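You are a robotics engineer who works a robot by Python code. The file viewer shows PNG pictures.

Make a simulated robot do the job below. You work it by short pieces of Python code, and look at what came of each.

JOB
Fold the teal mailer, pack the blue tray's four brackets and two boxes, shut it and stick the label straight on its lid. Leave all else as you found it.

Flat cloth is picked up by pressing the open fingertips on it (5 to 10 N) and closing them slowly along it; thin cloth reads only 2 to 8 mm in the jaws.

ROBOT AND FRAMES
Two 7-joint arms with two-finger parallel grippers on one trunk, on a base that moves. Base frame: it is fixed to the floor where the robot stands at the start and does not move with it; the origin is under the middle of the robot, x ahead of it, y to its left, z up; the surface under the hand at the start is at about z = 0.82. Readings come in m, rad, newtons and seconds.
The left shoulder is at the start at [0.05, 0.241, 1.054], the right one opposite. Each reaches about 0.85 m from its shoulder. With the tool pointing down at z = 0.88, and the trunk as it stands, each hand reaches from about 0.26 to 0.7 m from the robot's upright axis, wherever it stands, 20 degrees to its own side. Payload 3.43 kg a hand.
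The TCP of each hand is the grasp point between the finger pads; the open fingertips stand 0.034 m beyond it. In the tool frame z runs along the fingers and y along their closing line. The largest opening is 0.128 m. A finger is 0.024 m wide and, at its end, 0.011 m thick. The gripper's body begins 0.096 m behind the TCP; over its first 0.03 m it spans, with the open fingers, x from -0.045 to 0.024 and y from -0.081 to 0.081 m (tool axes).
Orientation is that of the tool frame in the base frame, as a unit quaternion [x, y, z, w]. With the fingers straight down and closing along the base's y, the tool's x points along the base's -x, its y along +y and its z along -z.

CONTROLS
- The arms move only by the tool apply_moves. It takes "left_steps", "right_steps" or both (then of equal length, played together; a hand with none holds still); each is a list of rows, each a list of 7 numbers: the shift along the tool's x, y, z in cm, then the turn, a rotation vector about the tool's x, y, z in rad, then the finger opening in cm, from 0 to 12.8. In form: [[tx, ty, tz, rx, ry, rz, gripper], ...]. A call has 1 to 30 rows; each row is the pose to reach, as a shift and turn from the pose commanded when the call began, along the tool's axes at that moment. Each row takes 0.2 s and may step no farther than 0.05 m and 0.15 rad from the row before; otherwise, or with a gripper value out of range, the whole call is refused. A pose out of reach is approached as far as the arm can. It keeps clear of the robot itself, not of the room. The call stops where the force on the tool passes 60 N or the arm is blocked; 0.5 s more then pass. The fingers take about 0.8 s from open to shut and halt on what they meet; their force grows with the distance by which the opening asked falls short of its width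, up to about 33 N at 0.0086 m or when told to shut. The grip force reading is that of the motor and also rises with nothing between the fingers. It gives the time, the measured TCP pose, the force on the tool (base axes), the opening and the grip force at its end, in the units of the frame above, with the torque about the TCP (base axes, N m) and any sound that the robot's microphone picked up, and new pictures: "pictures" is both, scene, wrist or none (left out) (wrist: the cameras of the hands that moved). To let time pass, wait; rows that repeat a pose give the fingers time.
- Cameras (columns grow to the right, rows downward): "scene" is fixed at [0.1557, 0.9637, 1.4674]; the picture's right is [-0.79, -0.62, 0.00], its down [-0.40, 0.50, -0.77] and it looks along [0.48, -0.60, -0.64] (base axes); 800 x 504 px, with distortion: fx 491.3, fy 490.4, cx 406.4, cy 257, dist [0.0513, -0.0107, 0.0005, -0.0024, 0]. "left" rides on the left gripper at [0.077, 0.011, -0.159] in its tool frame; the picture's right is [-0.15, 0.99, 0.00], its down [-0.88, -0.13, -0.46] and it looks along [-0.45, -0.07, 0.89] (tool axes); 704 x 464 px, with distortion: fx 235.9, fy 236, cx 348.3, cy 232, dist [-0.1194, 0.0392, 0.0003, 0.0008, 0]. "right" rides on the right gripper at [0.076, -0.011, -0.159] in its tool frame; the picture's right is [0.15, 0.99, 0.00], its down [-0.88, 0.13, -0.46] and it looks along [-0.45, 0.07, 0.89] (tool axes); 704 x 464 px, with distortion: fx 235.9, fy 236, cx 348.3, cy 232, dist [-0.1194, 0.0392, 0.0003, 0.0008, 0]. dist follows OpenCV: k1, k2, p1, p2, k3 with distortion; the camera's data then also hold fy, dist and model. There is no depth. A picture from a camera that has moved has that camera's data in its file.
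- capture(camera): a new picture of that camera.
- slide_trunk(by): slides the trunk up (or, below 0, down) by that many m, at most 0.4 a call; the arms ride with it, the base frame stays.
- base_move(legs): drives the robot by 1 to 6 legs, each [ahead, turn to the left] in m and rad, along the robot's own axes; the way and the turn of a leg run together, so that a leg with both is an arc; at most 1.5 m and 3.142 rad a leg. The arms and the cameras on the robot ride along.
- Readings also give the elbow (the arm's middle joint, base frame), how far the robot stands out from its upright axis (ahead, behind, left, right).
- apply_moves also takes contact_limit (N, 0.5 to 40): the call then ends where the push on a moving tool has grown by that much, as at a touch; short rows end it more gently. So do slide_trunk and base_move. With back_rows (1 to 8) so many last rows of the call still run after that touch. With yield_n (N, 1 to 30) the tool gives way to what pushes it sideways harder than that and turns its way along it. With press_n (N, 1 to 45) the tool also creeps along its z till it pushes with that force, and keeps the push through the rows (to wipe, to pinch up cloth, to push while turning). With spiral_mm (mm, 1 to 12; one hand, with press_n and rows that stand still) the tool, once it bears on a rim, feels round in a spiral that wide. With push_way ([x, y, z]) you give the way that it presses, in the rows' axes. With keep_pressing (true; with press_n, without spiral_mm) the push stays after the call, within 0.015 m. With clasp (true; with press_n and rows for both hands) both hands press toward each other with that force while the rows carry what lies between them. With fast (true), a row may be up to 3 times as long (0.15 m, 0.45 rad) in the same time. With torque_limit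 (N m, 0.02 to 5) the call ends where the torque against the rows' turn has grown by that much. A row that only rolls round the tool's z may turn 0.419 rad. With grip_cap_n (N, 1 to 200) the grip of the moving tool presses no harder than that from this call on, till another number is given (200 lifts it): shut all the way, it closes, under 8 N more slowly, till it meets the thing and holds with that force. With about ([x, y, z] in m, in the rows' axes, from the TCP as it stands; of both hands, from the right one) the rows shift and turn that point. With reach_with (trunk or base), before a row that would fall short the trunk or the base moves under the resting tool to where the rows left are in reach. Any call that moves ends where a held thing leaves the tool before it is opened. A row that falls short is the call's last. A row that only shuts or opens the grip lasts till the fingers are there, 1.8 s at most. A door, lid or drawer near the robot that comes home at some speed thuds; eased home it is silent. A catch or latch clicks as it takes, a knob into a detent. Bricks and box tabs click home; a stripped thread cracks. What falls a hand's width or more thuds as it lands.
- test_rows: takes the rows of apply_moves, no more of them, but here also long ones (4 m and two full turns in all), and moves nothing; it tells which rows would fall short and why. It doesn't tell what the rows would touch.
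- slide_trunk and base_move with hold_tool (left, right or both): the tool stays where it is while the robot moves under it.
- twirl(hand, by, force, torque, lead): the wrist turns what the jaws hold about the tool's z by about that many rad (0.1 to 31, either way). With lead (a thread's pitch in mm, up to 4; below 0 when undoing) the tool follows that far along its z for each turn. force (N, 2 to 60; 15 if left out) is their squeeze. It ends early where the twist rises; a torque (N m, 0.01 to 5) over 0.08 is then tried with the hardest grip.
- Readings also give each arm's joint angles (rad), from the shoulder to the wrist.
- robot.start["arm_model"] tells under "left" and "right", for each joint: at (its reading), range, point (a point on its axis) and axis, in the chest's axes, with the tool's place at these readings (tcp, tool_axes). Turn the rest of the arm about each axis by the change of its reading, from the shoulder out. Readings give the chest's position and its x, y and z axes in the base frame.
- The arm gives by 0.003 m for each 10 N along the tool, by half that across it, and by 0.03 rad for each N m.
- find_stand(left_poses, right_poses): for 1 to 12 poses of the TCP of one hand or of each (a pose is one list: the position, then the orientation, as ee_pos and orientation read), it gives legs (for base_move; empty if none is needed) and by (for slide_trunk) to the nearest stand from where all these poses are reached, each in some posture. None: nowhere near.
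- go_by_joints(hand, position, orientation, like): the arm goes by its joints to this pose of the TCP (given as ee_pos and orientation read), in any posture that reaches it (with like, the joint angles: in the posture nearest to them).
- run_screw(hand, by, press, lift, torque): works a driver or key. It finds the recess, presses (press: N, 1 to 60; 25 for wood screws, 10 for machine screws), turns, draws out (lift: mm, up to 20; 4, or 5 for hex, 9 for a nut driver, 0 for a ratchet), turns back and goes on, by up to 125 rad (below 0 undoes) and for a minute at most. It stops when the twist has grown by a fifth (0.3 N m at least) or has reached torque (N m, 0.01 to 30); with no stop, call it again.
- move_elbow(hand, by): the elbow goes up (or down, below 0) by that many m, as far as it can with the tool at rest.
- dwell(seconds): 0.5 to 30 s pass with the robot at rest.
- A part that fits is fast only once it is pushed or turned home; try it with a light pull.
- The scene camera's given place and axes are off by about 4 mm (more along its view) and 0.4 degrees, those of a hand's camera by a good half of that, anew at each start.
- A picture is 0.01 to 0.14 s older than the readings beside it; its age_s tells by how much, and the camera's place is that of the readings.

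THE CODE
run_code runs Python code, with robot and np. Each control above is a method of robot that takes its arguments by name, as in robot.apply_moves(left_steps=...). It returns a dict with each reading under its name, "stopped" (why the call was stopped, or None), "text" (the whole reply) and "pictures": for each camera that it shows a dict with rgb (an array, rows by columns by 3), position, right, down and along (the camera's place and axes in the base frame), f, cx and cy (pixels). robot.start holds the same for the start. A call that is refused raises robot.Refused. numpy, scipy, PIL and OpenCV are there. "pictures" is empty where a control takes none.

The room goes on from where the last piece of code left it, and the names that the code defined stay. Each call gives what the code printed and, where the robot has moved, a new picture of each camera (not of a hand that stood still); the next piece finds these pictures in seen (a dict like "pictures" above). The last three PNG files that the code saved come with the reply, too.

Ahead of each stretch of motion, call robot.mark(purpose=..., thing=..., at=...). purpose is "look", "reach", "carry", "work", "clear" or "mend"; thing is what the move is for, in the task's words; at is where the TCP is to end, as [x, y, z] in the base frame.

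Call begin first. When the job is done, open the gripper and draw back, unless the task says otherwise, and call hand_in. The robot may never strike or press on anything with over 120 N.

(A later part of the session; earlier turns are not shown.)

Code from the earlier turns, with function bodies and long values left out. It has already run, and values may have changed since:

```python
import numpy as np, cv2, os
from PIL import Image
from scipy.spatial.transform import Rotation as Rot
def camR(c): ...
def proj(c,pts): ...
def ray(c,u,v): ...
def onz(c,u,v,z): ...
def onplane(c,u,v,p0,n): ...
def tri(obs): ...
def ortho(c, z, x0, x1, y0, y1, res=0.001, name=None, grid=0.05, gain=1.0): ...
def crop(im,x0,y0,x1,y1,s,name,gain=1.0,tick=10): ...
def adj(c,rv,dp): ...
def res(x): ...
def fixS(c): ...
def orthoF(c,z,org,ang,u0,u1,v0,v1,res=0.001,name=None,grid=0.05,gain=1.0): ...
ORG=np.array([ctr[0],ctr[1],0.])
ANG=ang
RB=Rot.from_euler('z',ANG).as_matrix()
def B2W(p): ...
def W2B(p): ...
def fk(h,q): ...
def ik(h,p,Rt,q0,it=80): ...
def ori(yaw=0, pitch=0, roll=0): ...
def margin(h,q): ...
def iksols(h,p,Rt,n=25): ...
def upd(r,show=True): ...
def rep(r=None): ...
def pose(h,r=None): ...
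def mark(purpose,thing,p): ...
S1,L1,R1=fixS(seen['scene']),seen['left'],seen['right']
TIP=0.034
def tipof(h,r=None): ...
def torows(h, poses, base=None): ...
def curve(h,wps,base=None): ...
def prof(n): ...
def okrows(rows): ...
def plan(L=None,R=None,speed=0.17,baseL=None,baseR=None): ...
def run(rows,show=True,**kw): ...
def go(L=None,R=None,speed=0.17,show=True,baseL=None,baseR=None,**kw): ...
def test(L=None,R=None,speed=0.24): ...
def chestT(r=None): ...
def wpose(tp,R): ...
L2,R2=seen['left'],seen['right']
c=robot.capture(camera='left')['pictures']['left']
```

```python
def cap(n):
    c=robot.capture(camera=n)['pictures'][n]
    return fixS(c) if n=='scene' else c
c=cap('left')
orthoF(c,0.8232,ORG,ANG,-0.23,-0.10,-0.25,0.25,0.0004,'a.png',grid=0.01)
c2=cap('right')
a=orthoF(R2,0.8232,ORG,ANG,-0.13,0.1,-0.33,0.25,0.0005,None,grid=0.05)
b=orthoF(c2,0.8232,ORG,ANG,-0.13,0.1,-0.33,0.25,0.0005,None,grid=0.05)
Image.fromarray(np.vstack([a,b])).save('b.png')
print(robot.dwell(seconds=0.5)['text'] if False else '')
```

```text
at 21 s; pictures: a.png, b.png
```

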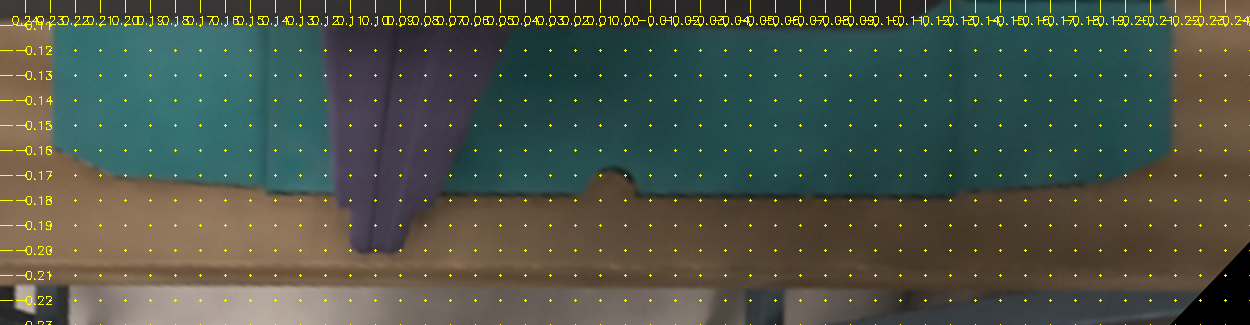

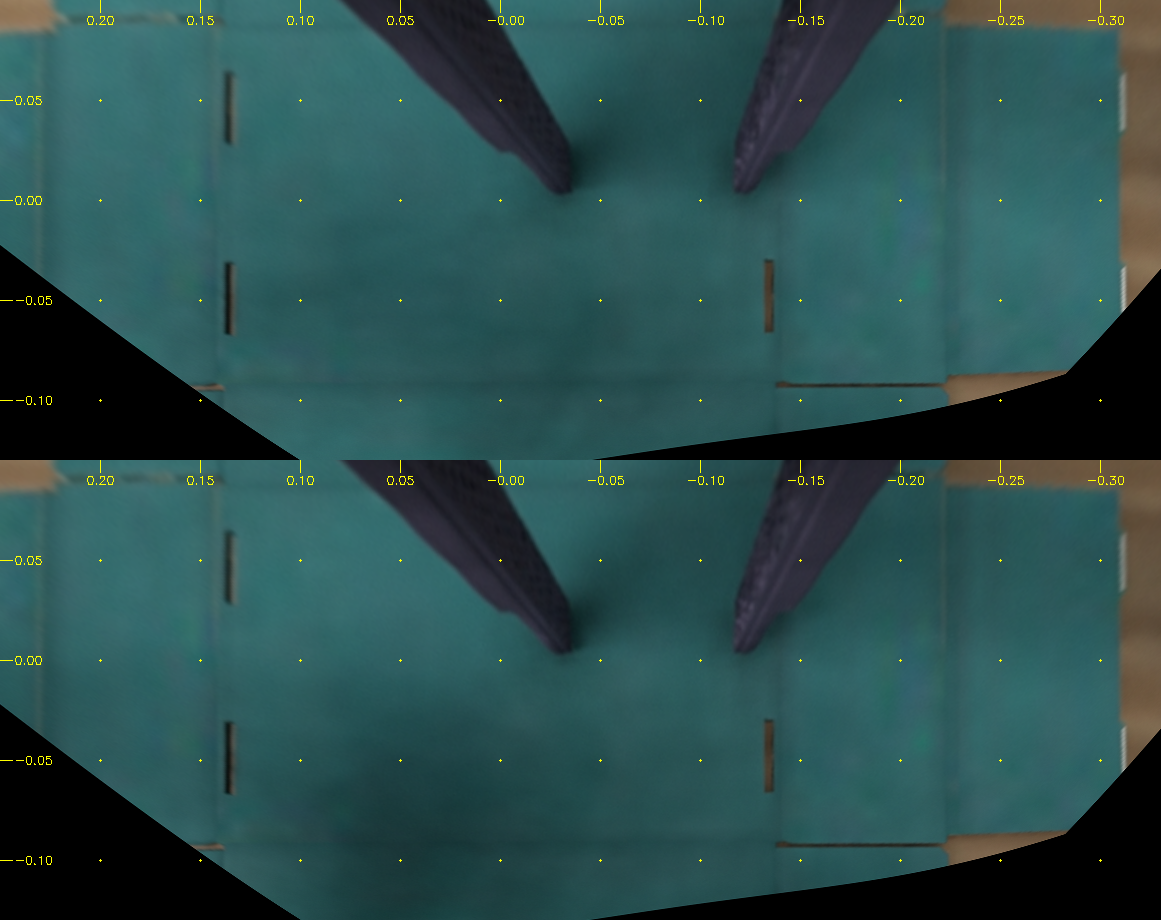

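```python
def way(h,d): return [float(a) for a in pose(h)[1].T@np.asarray(d,float)]
mark('work','teal mailer',[0.008,-0.075,0.857])
upd(robot.apply_moves(right_steps=[[0,0,0,0,0,0,8]],press_n=28,push_way=way('right',[0,0,-1]),keep_pressing=True))
t0=tipof('left'); Rr=0.0817
ths=np.radians([3,8,14,20,26,32,38,44,50,54])
ps=[(t0+[Rr*(1-np.cos(a))-0.0015*np.sin(a),0,Rr*np.sin(a)],ori(),0.0) for a in ths]
mark('work','teal mailer front wall',ps[-1][0]+[0,0,TIP])
run({'left':torows('left',ps)},press_n=3.5,push_way=way('left',[1,0,0]))
print(ps[-1][0])
```

```text
t 21.8 stopped: None
 l tcp[-0.1847  0.0991  0.855 ] tip[-0.1847  0.0992  0.821 ] z[ 0.     0.002 -1.   ] y[-0.001  1.     0.002] F[0.2 0.1 1.4] gap 0.0001 gf 25.4 q[ 1.67  0.58 -1.54  2.29  1.7  -1.59  1.71]
 r tcp[ 0.0084 -0.0741  0.8589] tip[ 0.0157 -0.0741  0.8257] z[ 0.214  0.    -0.977] y[-0.  1.  0.] F[-2.1 -3.  23.4] gap 0.0802 gf 0.5 q[ 1.75  0.45 -1.69  1.74 -1.62  1.45 -1.84]
 >> right joints allow a turn about the tool's z of: [4.887, -1.047]
t 24.3 stopped: None
 l tcp[-0.1417  0.0998  0.9209] tip[-0.1417  0.0999  0.8869] z[ 0.     0.004 -1.   ] y[-0.001  1.     0.004] F[-0.6 -0.3  0.3] gap 0.0001 gf 25.3 q[ 1.77  0.57 -1.43  2.09  1.85 -1.7   1.55]
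 r tcp[ 0.0084 -0.074   0.8588] tip[ 0.0158 -0.074   0.8256] z[ 0.216  0.    -0.976] y[-0.002  1.    -0.   ] F[-1.6 -4.9 28.5] gap 0.0802 gf 0.0 q[ 1.75  0.45 -1.69  1.74 -1.62  1.45 -1.84]
 >> left joints allow a turn about the tool's z of: [4.538, -2.094]
[-0.1522  0.0992  0.8871]
at 24 s; pictures: scene, left
```

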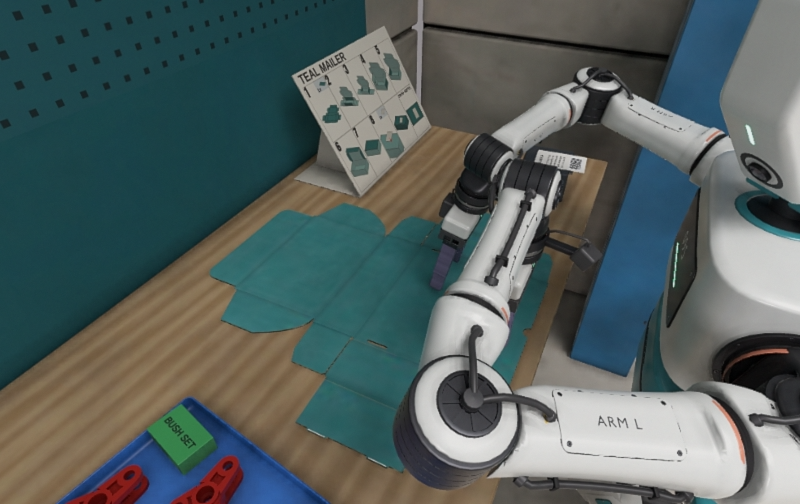

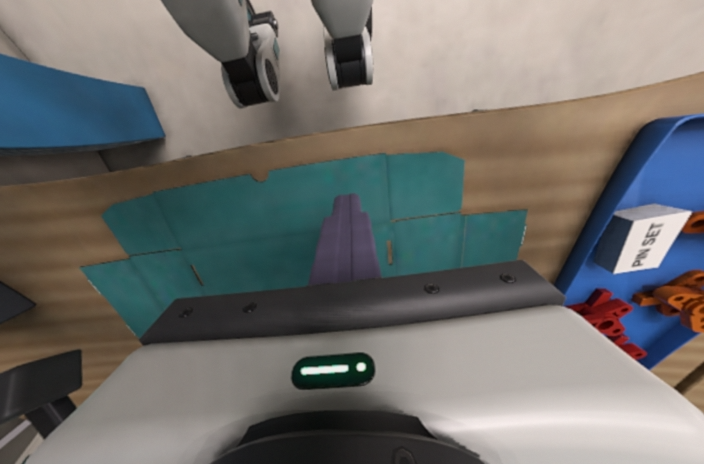

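```python
mark('mend','teal mailer front wall',[-0.187,0.10,0.855])
go(L=[([-0.180,0.10,0.85],ori(),0.0),([-0.188,0.10,0.825],ori(),0.0)],speed=0.12,show=False)
go(L=[([-0.188,0.10,0.817],ori(),0.0)],speed=0.012,contact_limit=2.5)
upd(robot.apply_moves(left_steps=[[0,0,0.02,0,0,0,0]]*7,press_n=5,push_way=way('left',[1,0,0]),keep_pressing=True))
c=cap('left')
orthoF(c,0.8232,ORG,ANG,-0.23,-0.10,-0.25,0.25,0.0004,'a.png',grid=0.01);
```

```text
t 27.0 stopped: stopped in row 3 (left hand): the force on the tool changed by as much as was asked; the commanded pose now lies on the row's line, as far along as the tool got
 l tcp[-0.1882  0.0996  0.8543] tip[-0.1882  0.0997  0.8203] z[ 0.     0.004 -1.   ] y[-0.001  1.     0.004] F[ 0.8  1.6 -0.2] gap 0.0001 gf 25.6 q[ 1.66  0.58 -1.52  2.3   1.7  -1.6   1.72]
 r tcp[ 0.0084 -0.074   0.8588] tip[ 0.0158 -0.074   0.8256] z[ 0.216  0.    -0.976] y[-0.002  1.    -0.   ] F[-2.8 -4.4 28.9] gap 0.0802 gf 0.1 q[ 1.75  0.45 -1.69  1.74 -1.62  1.45 -1.84]
 >> left joints allow a turn about the tool's z of: [4.712, -1.222] | stopped in row 3 (left hand): the force on the tool changed by as much as was asked; the commanded pose now lies on the row's line, as far along as the tool got
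t 28.6 stopped: None
 l tcp[-0.1844  0.0986  0.854 ] tip[-0.1847  0.0988  0.82  ] z[-0.01   0.003 -1.   ] y[0.003 1.    0.003] F[-6.4 -0.   1.8] gap 0.0001 gf 25.6 q[ 1.66  0.59 -1.52  2.28  1.7  -1.6   1.7 ]
 r tcp[ 0.0083 -0.074   0.8588] tip[ 0.0157 -0.074   0.8256] z[ 0.216  0.    -0.976] y[-0.002  1.    -0.   ] F[-1.7 -4.  27.3] gap 0.0802 gf 0.5 q[ 1.75  0.45 -1.69  1.74 -1.63  1.44 -1.84]
 >> left joints allow a turn about the tool's z of: [4.712, -1.222]
at 29 s; pictures: scene, left, a.png
```

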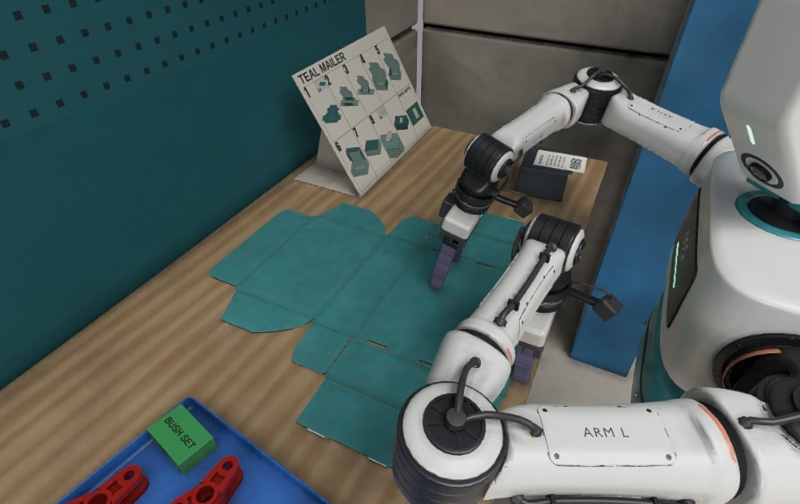

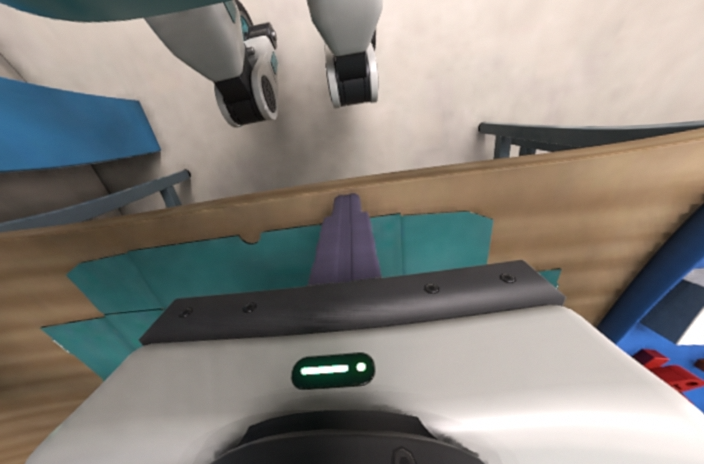

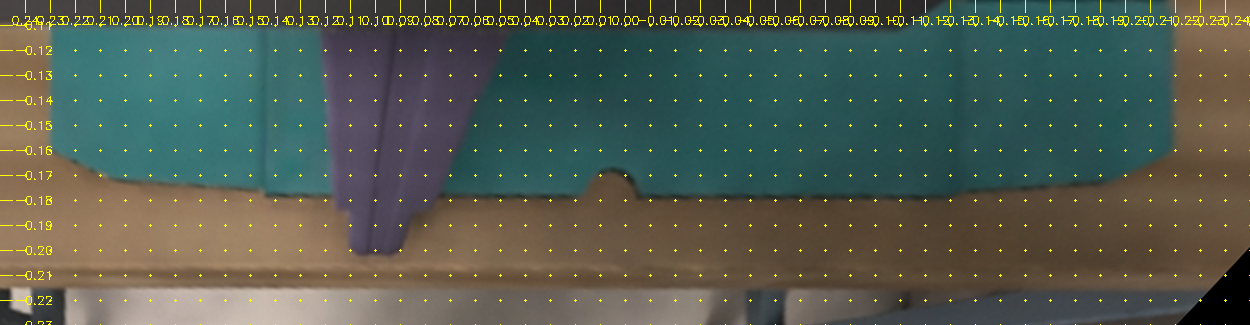

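```python
t0=tipof('left'); R0l=pose('left')[1]; Rr=0.082
def arcp(a): return t0+[Rr*(1-np.cos(a))-0.001*np.sin(a),0,Rr*np.sin(a)]
ps=[(arcp(a),R0l,0.0) for a in np.radians([2,6,11,16,21,26,30])]
mark('work','teal mailer front wall',ps[-1][0]+[0,0,TIP])
run({'left':torows('left',ps)},press_n=5,push_way=way('left',[1,0,0]),keep_pressing=True)
print(ps[-1][0])
```

```text
t 30.5 stopped: None
 l tcp[-0.1663  0.1003  0.895 ] tip[-0.1664  0.1004  0.861 ] z[-0.002  0.    -1.   ] y[0.001 1.    0.   ] F[ 0.2 -0.6  0.5] gap 0.0001 gf 25.9 q[ 1.72  0.58 -1.44  2.2   1.8  -1.66  1.64]
 r tcp[ 0.0086 -0.0738  0.8588] tip[ 0.0159 -0.0738  0.8256] z[ 0.216  0.    -0.976] y[-0.  1.  0.] F[-2.6 -2.5 27.8] gap 0.0801 gf 0.4 q[ 1.75  0.45 -1.69  1.74 -1.62  1.45 -1.84]
 >> left joints allow a turn about the tool's z of: [4.538, -1.396]
[-0.1742  0.0988  0.861 ]
at 30 s; pictures: scene, left
```

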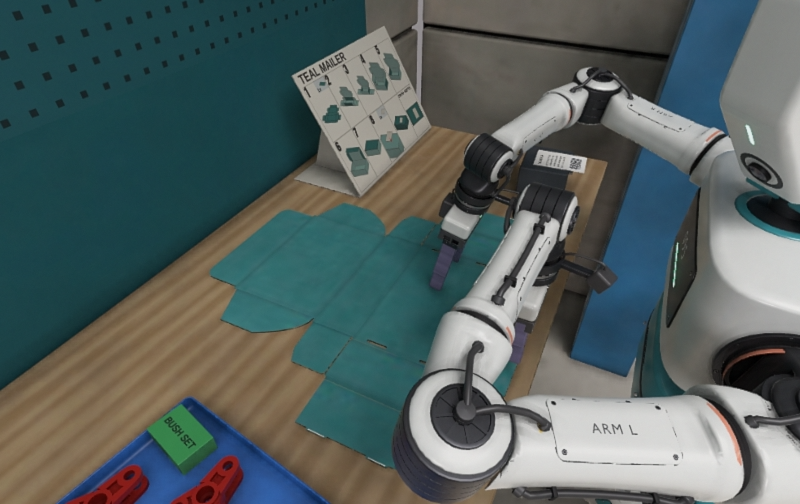

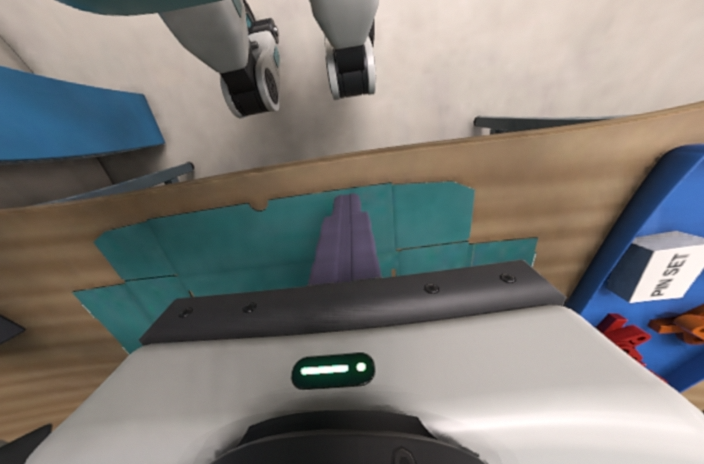

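```python
o=ori(-90,1.9,0)
g=0.124
uc=-0.1775+g/2
zc=0.820+ (g/2+0.011)*np.sin(np.radians(1.9))
mark('mend','teal mailer front wall',[uc,0.075,zc+TIP])
go(L=[([-0.135,0.085,0.85],ori(-60,1.5,0),0.10),([uc,0.075,zc+0.005],o,g)],speed=0.2)
go(L=[([uc,0.075,zc-0.004],o,g)],speed=0.012,contact_limit=2.5)
print(zc)
```

```text
t 33.9 stopped: None
 l tcp[-0.1166  0.0751  0.8611] tip[-0.1154  0.0751  0.8271] z[ 0.036  0.    -0.999] y[ 0.999 -0.001  0.036] F[-0.4 -0.6  0.2] gap 0.1272 gf 0.1 q[ 1.59  0.49 -1.45  2.05  1.61 -1.68 -0.02]
 r tcp[ 0.0086 -0.0738  0.8588] tip[ 0.0159 -0.0738  0.8256] z[ 0.216  0.    -0.976] y[-0.  1.  0.] F[-2.3 -3.5 27.8] gap 0.0801 gf 0.1 q[ 1.75  0.45 -1.69  1.74 -1.62  1.45 -1.84]
 >> left joints allow a turn about the tool's z of: [2.967, -2.967]
t 35.3 stopped: stopped in row 5 (left hand): the force on the tool changed by as much as was asked; the commanded pose now lies on the row's line, as far along as the tool got
 l tcp[-0.1169  0.0741  0.8564] tip[-0.1158  0.074   0.8224] z[ 0.034 -0.001 -0.999] y[ 0.999 -0.001  0.034] F[ 0.5  0.5 -0.5] gap 0.1242 gf 0.1 q[ 1.58  0.49 -1.46  2.04  1.6  -1.67 -0.02]
 r tcp[ 0.0086 -0.0738  0.8588] tip[ 0.0159 -0.0738  0.8256] z[ 0.216  0.    -0.976] y[-0.  1.  0.] F[-2.  -3.5 26.6] gap 0.0801 gf 0.7 q[ 1.75  0.45 -1.69  1.74 -1.62  1.45 -1.84]
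 >> left joints allow a turn about the tool's z of: [2.967, -2.967] | stopped in row 5 (left hand): the force on the tool changed by as much as was asked; the commanded pose now lies on the row's line, as far along as the tool got
0.8224203280223624
at 35 s; pictures: scene, left
```

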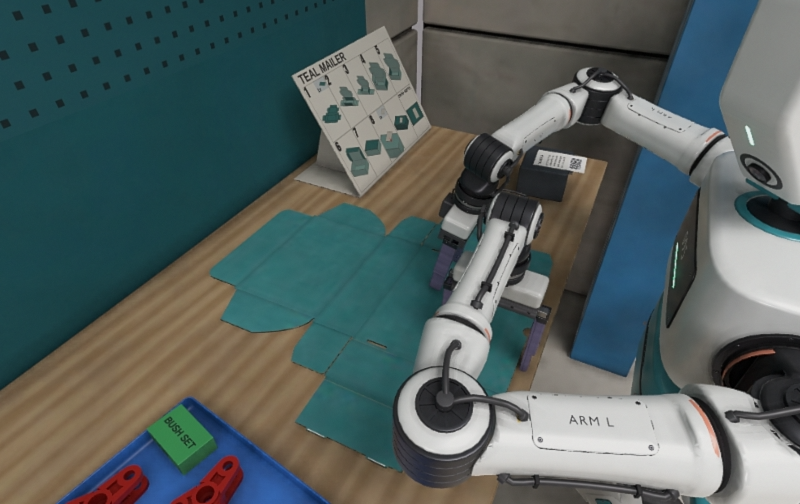

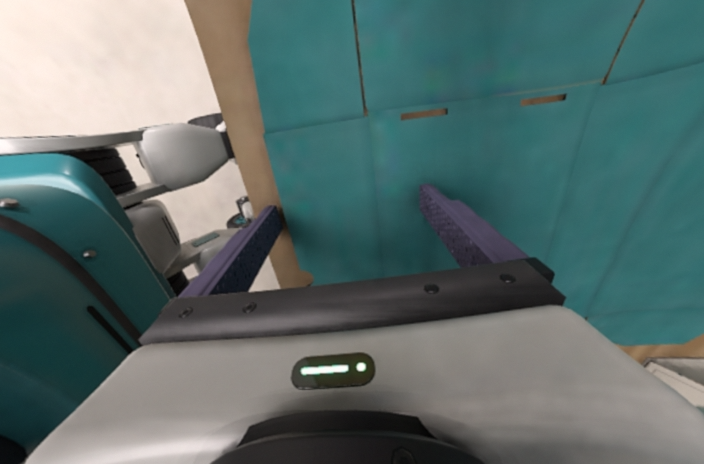

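```python
mark('work','teal mailer front wall',pose('left')[0])
run({'left':[[0,0,0.02,0,0,0,0.0]]*3},grip_cap_n=5)
c=cap('left'); crop(c['rgb'],230,170,330,270,10,'a.png',1.5)
```

```text
t 40.8 stopped: None
 l tcp[-0.1214  0.0746  0.8561] tip[-0.1205  0.0746  0.8221] z[ 0.026  0.003 -1.   ] y[ 1.    -0.004  0.026] F[-7.8  2.4  0. ] gap 0.1029 gf 3.2 q[ 1.58  0.49 -1.46  2.05  1.61 -1.68 -0.02]
 r tcp[ 0.009  -0.0737  0.8589] tip[ 0.0164 -0.0737  0.8257] z[ 0.218 -0.    -0.976] y[0.002 1.    0.   ] F[-0.8 -2.9 27. ] gap 0.0801 gf 0.0 q[ 1.75  0.45 -1.69  1.74 -1.63  1.45 -1.84]
 >> left joints allow a turn about the tool's z of: [2.967, -2.967]
at 41 s; pictures: scene, left, a.png
```

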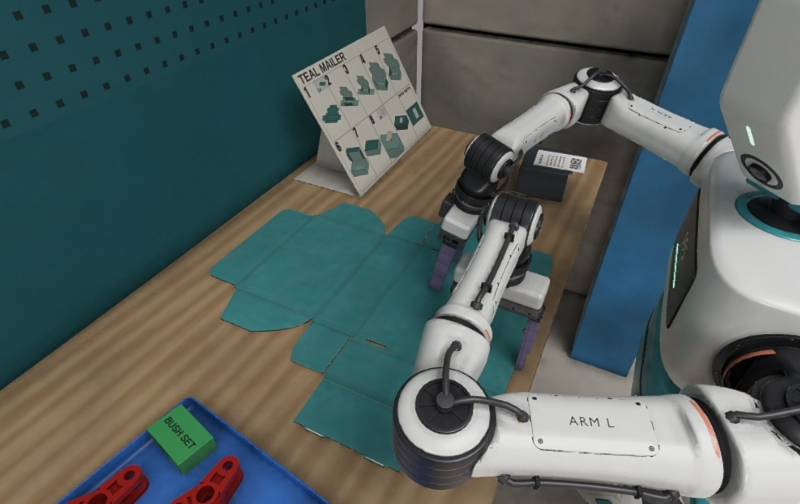

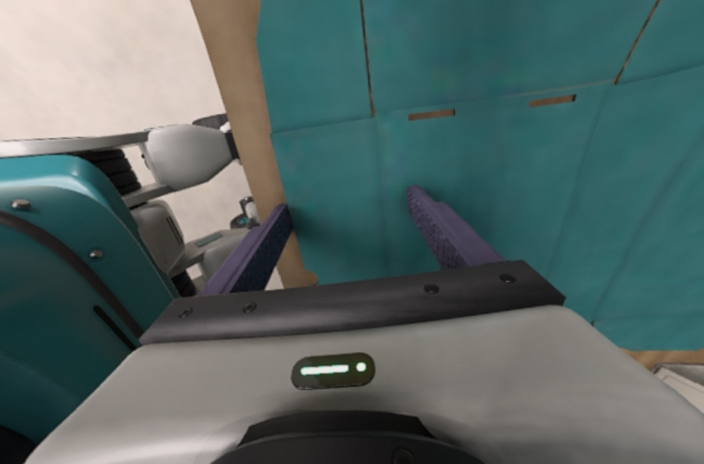

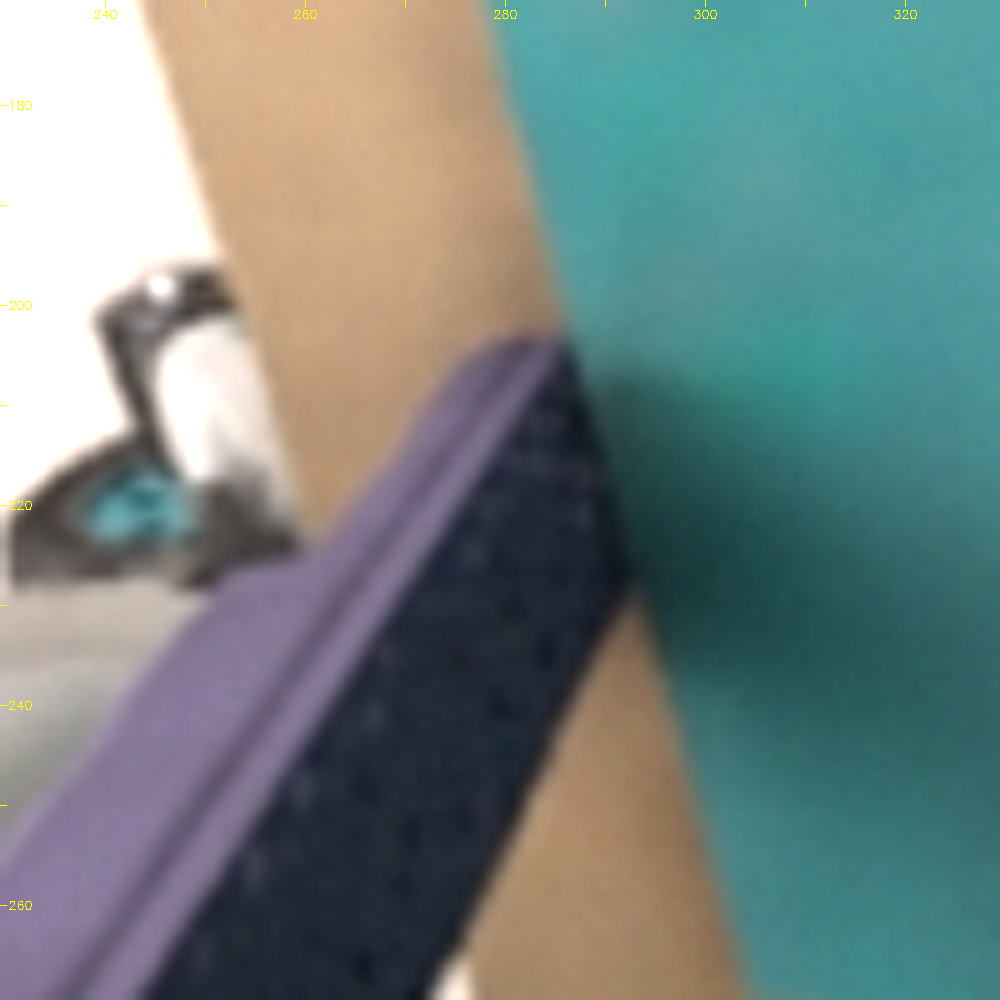

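```python
def rel(h,ds,g,drot=None):
    R=pose(h)[1]
    return [[float(a) for a in np.r_[100*R.T@np.asarray(d,float),0,0,0,100*g]] for d in ds]
mark('work','teal mailer front wall',pose('left')[0]+[0,0,0.012])
run({'left':rel('left',[[0,0,0.001],[0.0001,0,0.003],[0.0002,0,0.006],[0.0005,0,0.009],[0.0009,0,0.012]],0)})
c=cap('left'); crop(c['rgb'],200,100,400,300,5,'a.png',1.5)
```

```text
t 42.2 stopped: None
 l tcp[-0.1188  0.0749  0.8668] tip[-0.1179  0.075   0.8328] z[ 0.027  0.004 -1.   ] y[ 1.    -0.001  0.027] F[-6.3  1.8 -1.2] gap 0.1028 gf 3.4 q[ 1.6   0.49 -1.44  2.04  1.63 -1.7  -0.02]
 r tcp[ 0.009  -0.0737  0.8589] tip[ 0.0164 -0.0737  0.8257] z[ 0.218 -0.    -0.976] y[0.002 1.    0.   ] F[-1.4 -4.  26.9] gap 0.0801 gf 0.1 q[ 1.75  0.45 -1.69  1.74 -1.63  1.45 -1.84]
 >> left joints allow a turn about the tool's z of: [2.967, -2.967]
at 42 s; pictures: scene, left, a.png
```

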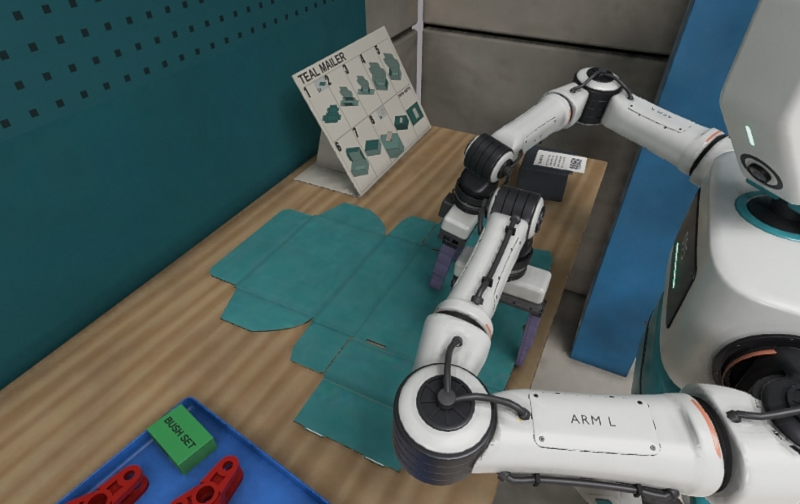

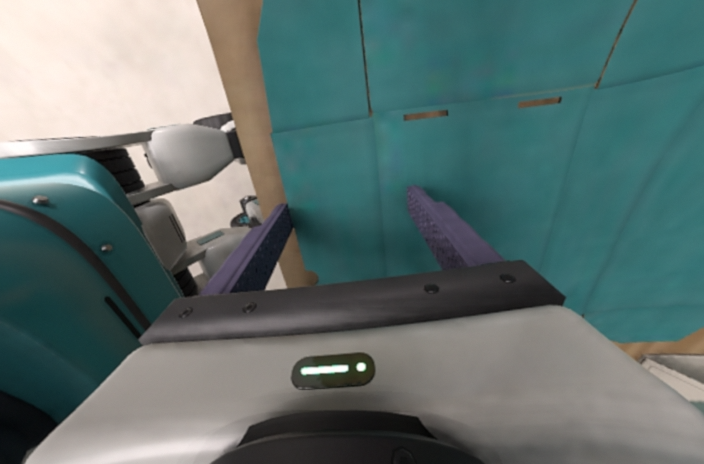

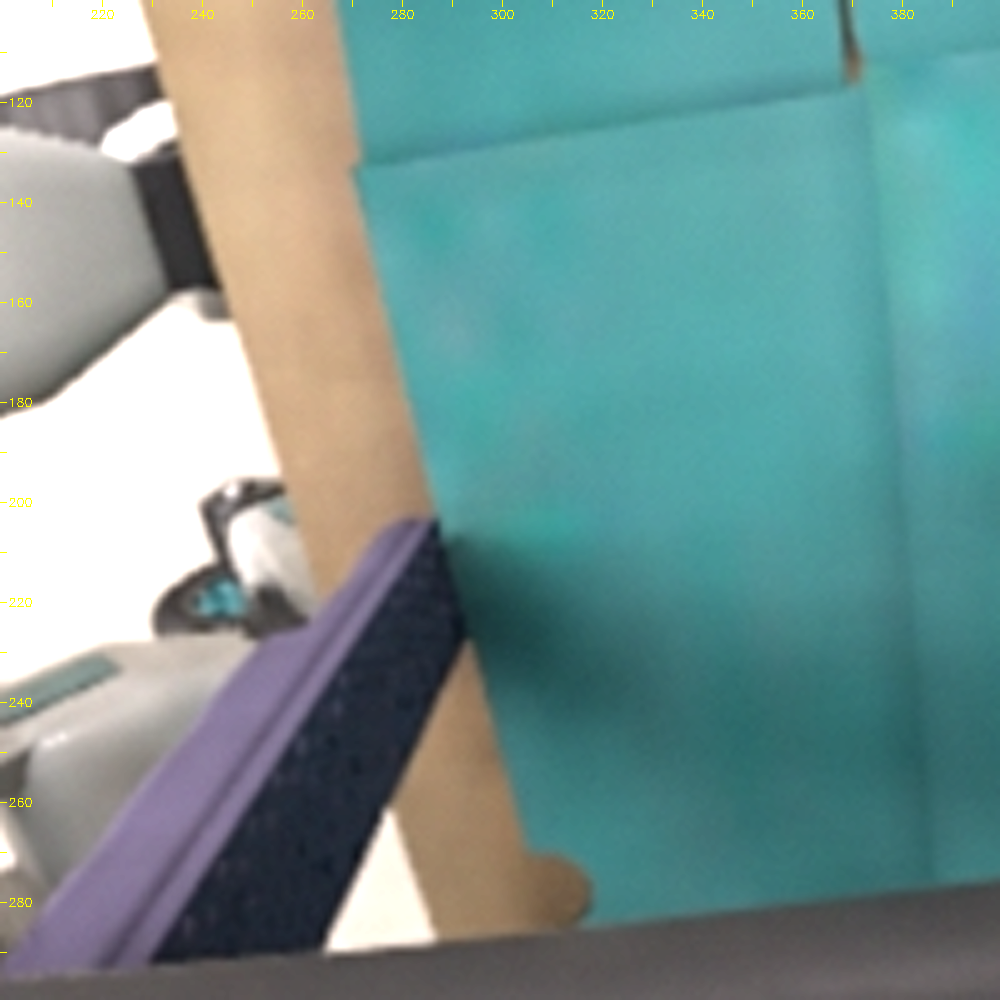

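```python
Rr=0.081; a0=np.radians(7)
ds=[[Rr*(np.cos(a0)-np.cos(a)),0,Rr*(np.sin(a)-np.sin(a0))] for a in np.radians([11,17,24,31,38,45,51,55])]
mark('work','teal mailer front wall',pose('left')[0]+ds[-1])
run({'left':rel('left',ds,0)})
c=cap('left'); crop(c['rgb'],200,60,450,300,4,'a.png',1.5)
```

```text
t 45.0 stopped: None
 l tcp[-0.0824  0.0746  0.9243] tip[-0.0811  0.0746  0.8903] z[ 0.037 -0.001 -0.999] y[0.999 0.003 0.037] F[ 0.3 -0.8 -0.4] gap 0.0861 gf 0.0 q[ 1.71  0.46 -1.38  1.87  1.73 -1.76 -0.13]
 r tcp[ 0.0099 -0.0746  0.8589] tip[ 0.0174 -0.0746  0.8257] z[ 0.218 -0.002 -0.976] y[ 0.004  1.    -0.002] F[ 0.1 -2.4 27.9] gap 0.08 gf 0.1 q[ 1.75  0.45 -1.69  1.74 -1.63  1.45 -1.84]
 >> left joints allow a turn about the tool's z of: [2.793, -3.142]
at 45 s; pictures: scene, left, a.png
```

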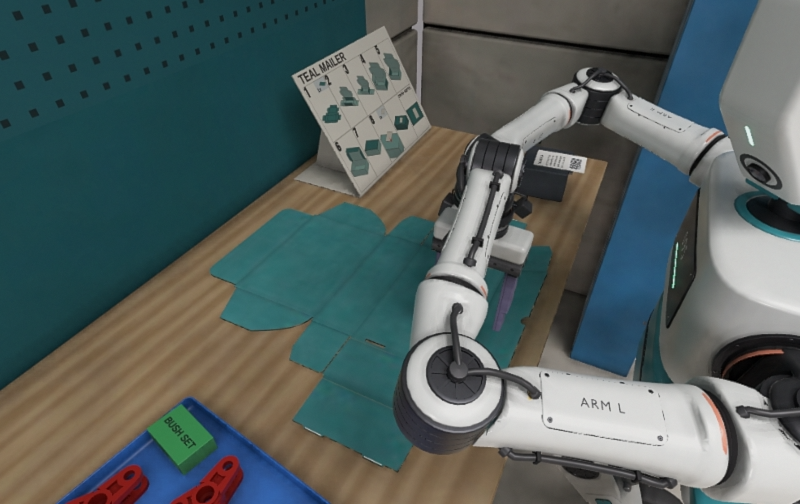

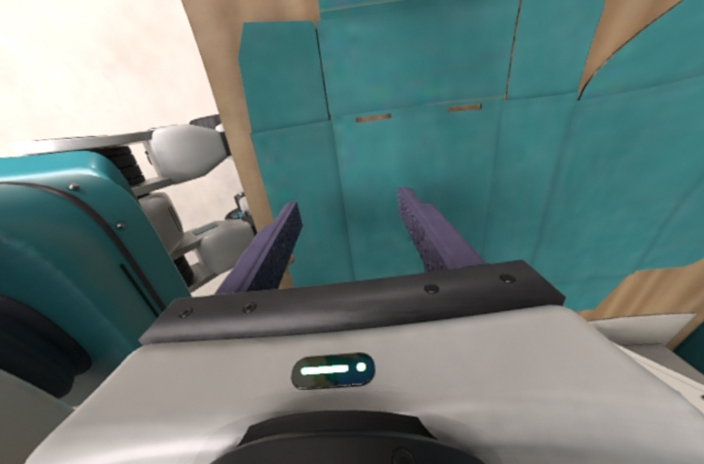

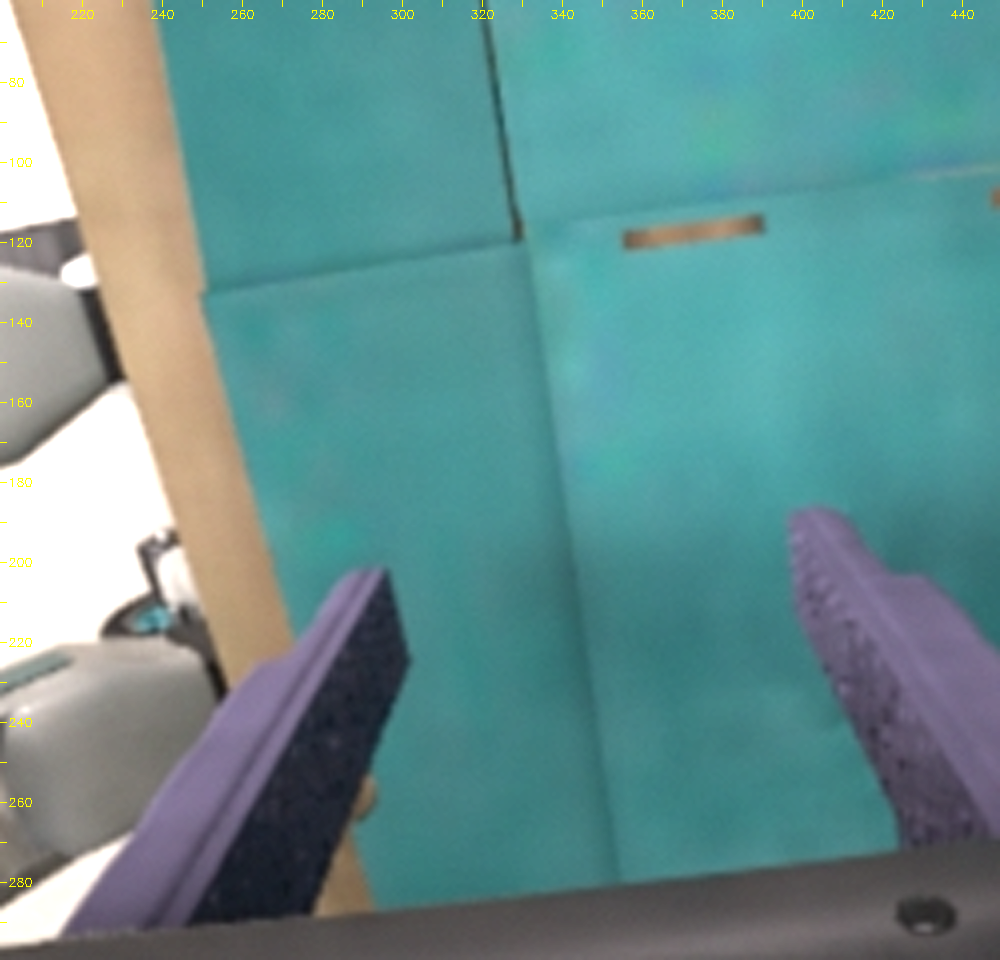

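```python
def inB(c):
    d=dict(c)
    for k in('right','down','along'): d[k]=RB.T@c[k]
    d['position']=W2B(c['position']); return d
cb=inB(c)
h=onz(cb,329.5,119.5,0.823); print('root',h)
e=onplane(cb,250.5,132.5,h,[0,1,0]); print('edge',e,e-h)
print('slot',onz(cb,355.5,119.5,0.823),onz(cb,390.5,115.5,0.823))
cs=cap('scene'); crop(cs['rgb'],480,230,580,380,7,'b.png',1.4)
cr=cap('right'); orthoF(cr,0.823,ORG,ANG,-0.13,0.1,-0.33,0.25,0.0005,'c.png',grid=0.05)
orthoF(c,0.823,ORG,ANG,-0.22,0.2,-0.05,0.33,0.0005,'a.png',grid=0.02,gain=1.2);
```

```text
root [-0.0875  0.1495  0.823 ]
edge [-0.3961  0.1495  0.1938] [-0.3086  0.     -0.6292]
slot [-0.0613  0.1456  0.823 ] [-0.0253  0.1446  0.823 ]
at 48 s; pictures: b.png, c.png, a.png
```

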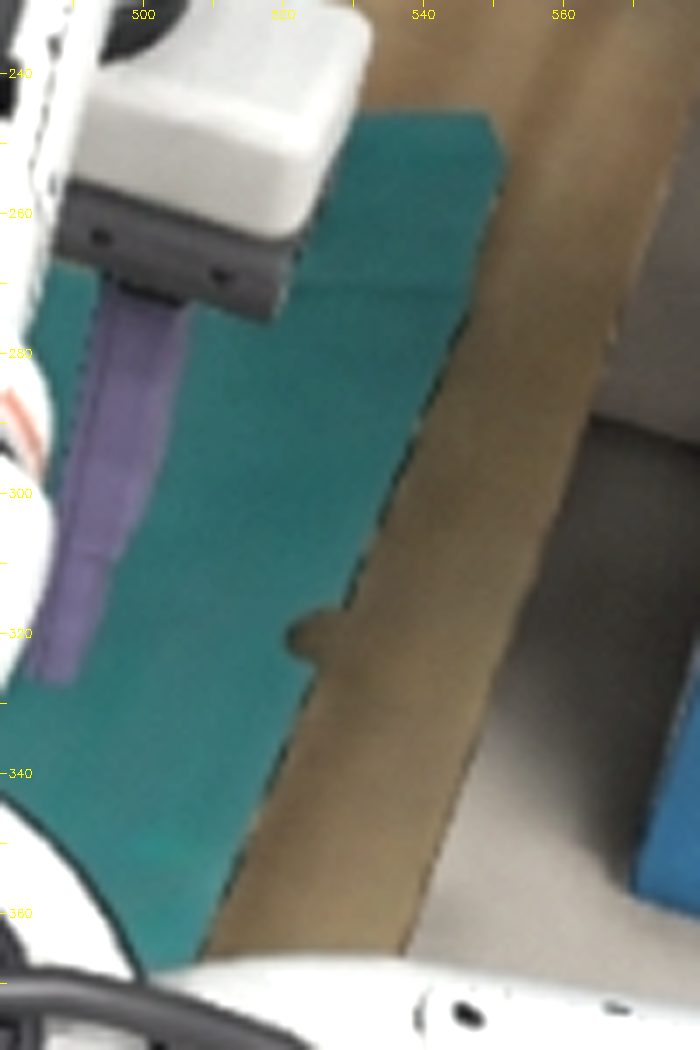

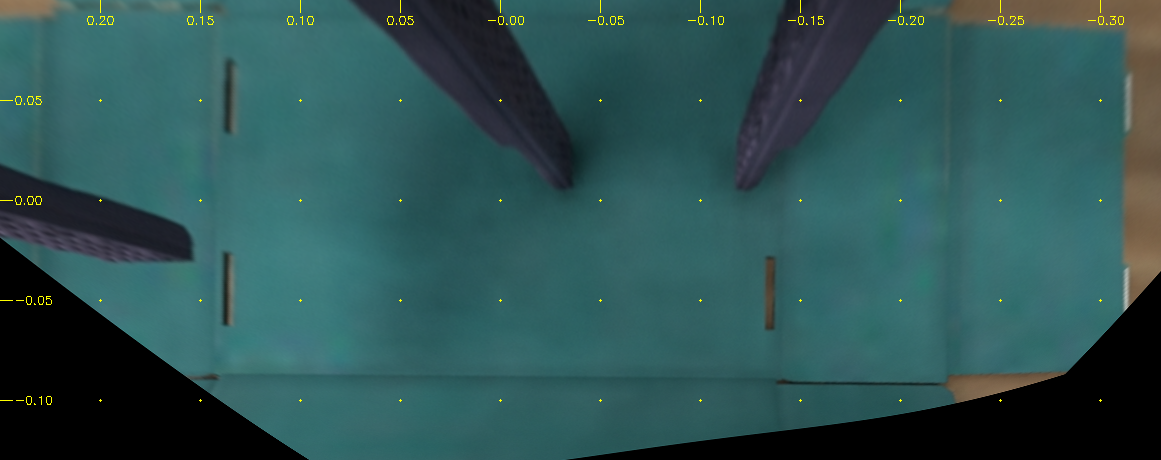

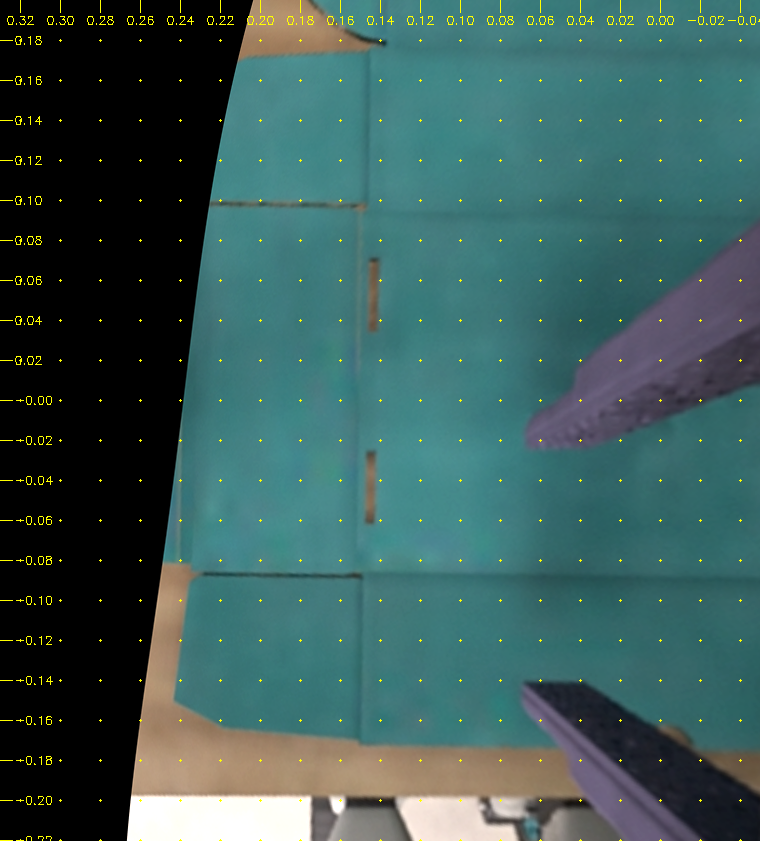

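```python
sb=inB(cs)
print(onplane(sb,520.6,320.2,[0,0.0005,0],[0,1,0]), onplane(sb,522.5,332.1,[0,0.0,0],[0,1,0]))
print(onplane(sb,546.0,273.0,[0,-0.1415,0],[0,1,0]))
# calibrate hand cameras (in the tool frame) on blank features seen before it moved
feat={'notch':(-0.1645,0),'flroot':(-0.094,0.1425),'frroot':(-0.094,-0.1425)}
crop(L1['rgb'],0,150,360,350,4,'a.png',1.3)
crop(R1['rgb'],110,90,500,290,4,'b.png',1.3)
crop(R2['rgb'],0,10,704,330,2,'c.png',1.5,tick=20)
```

```text
[-0.1568  0.0005  0.8454] [-0.1643  0.      0.8184]
[-0.1667 -0.1415  0.8439]
at 48 s; pictures: a.png, b.png, c.png
```

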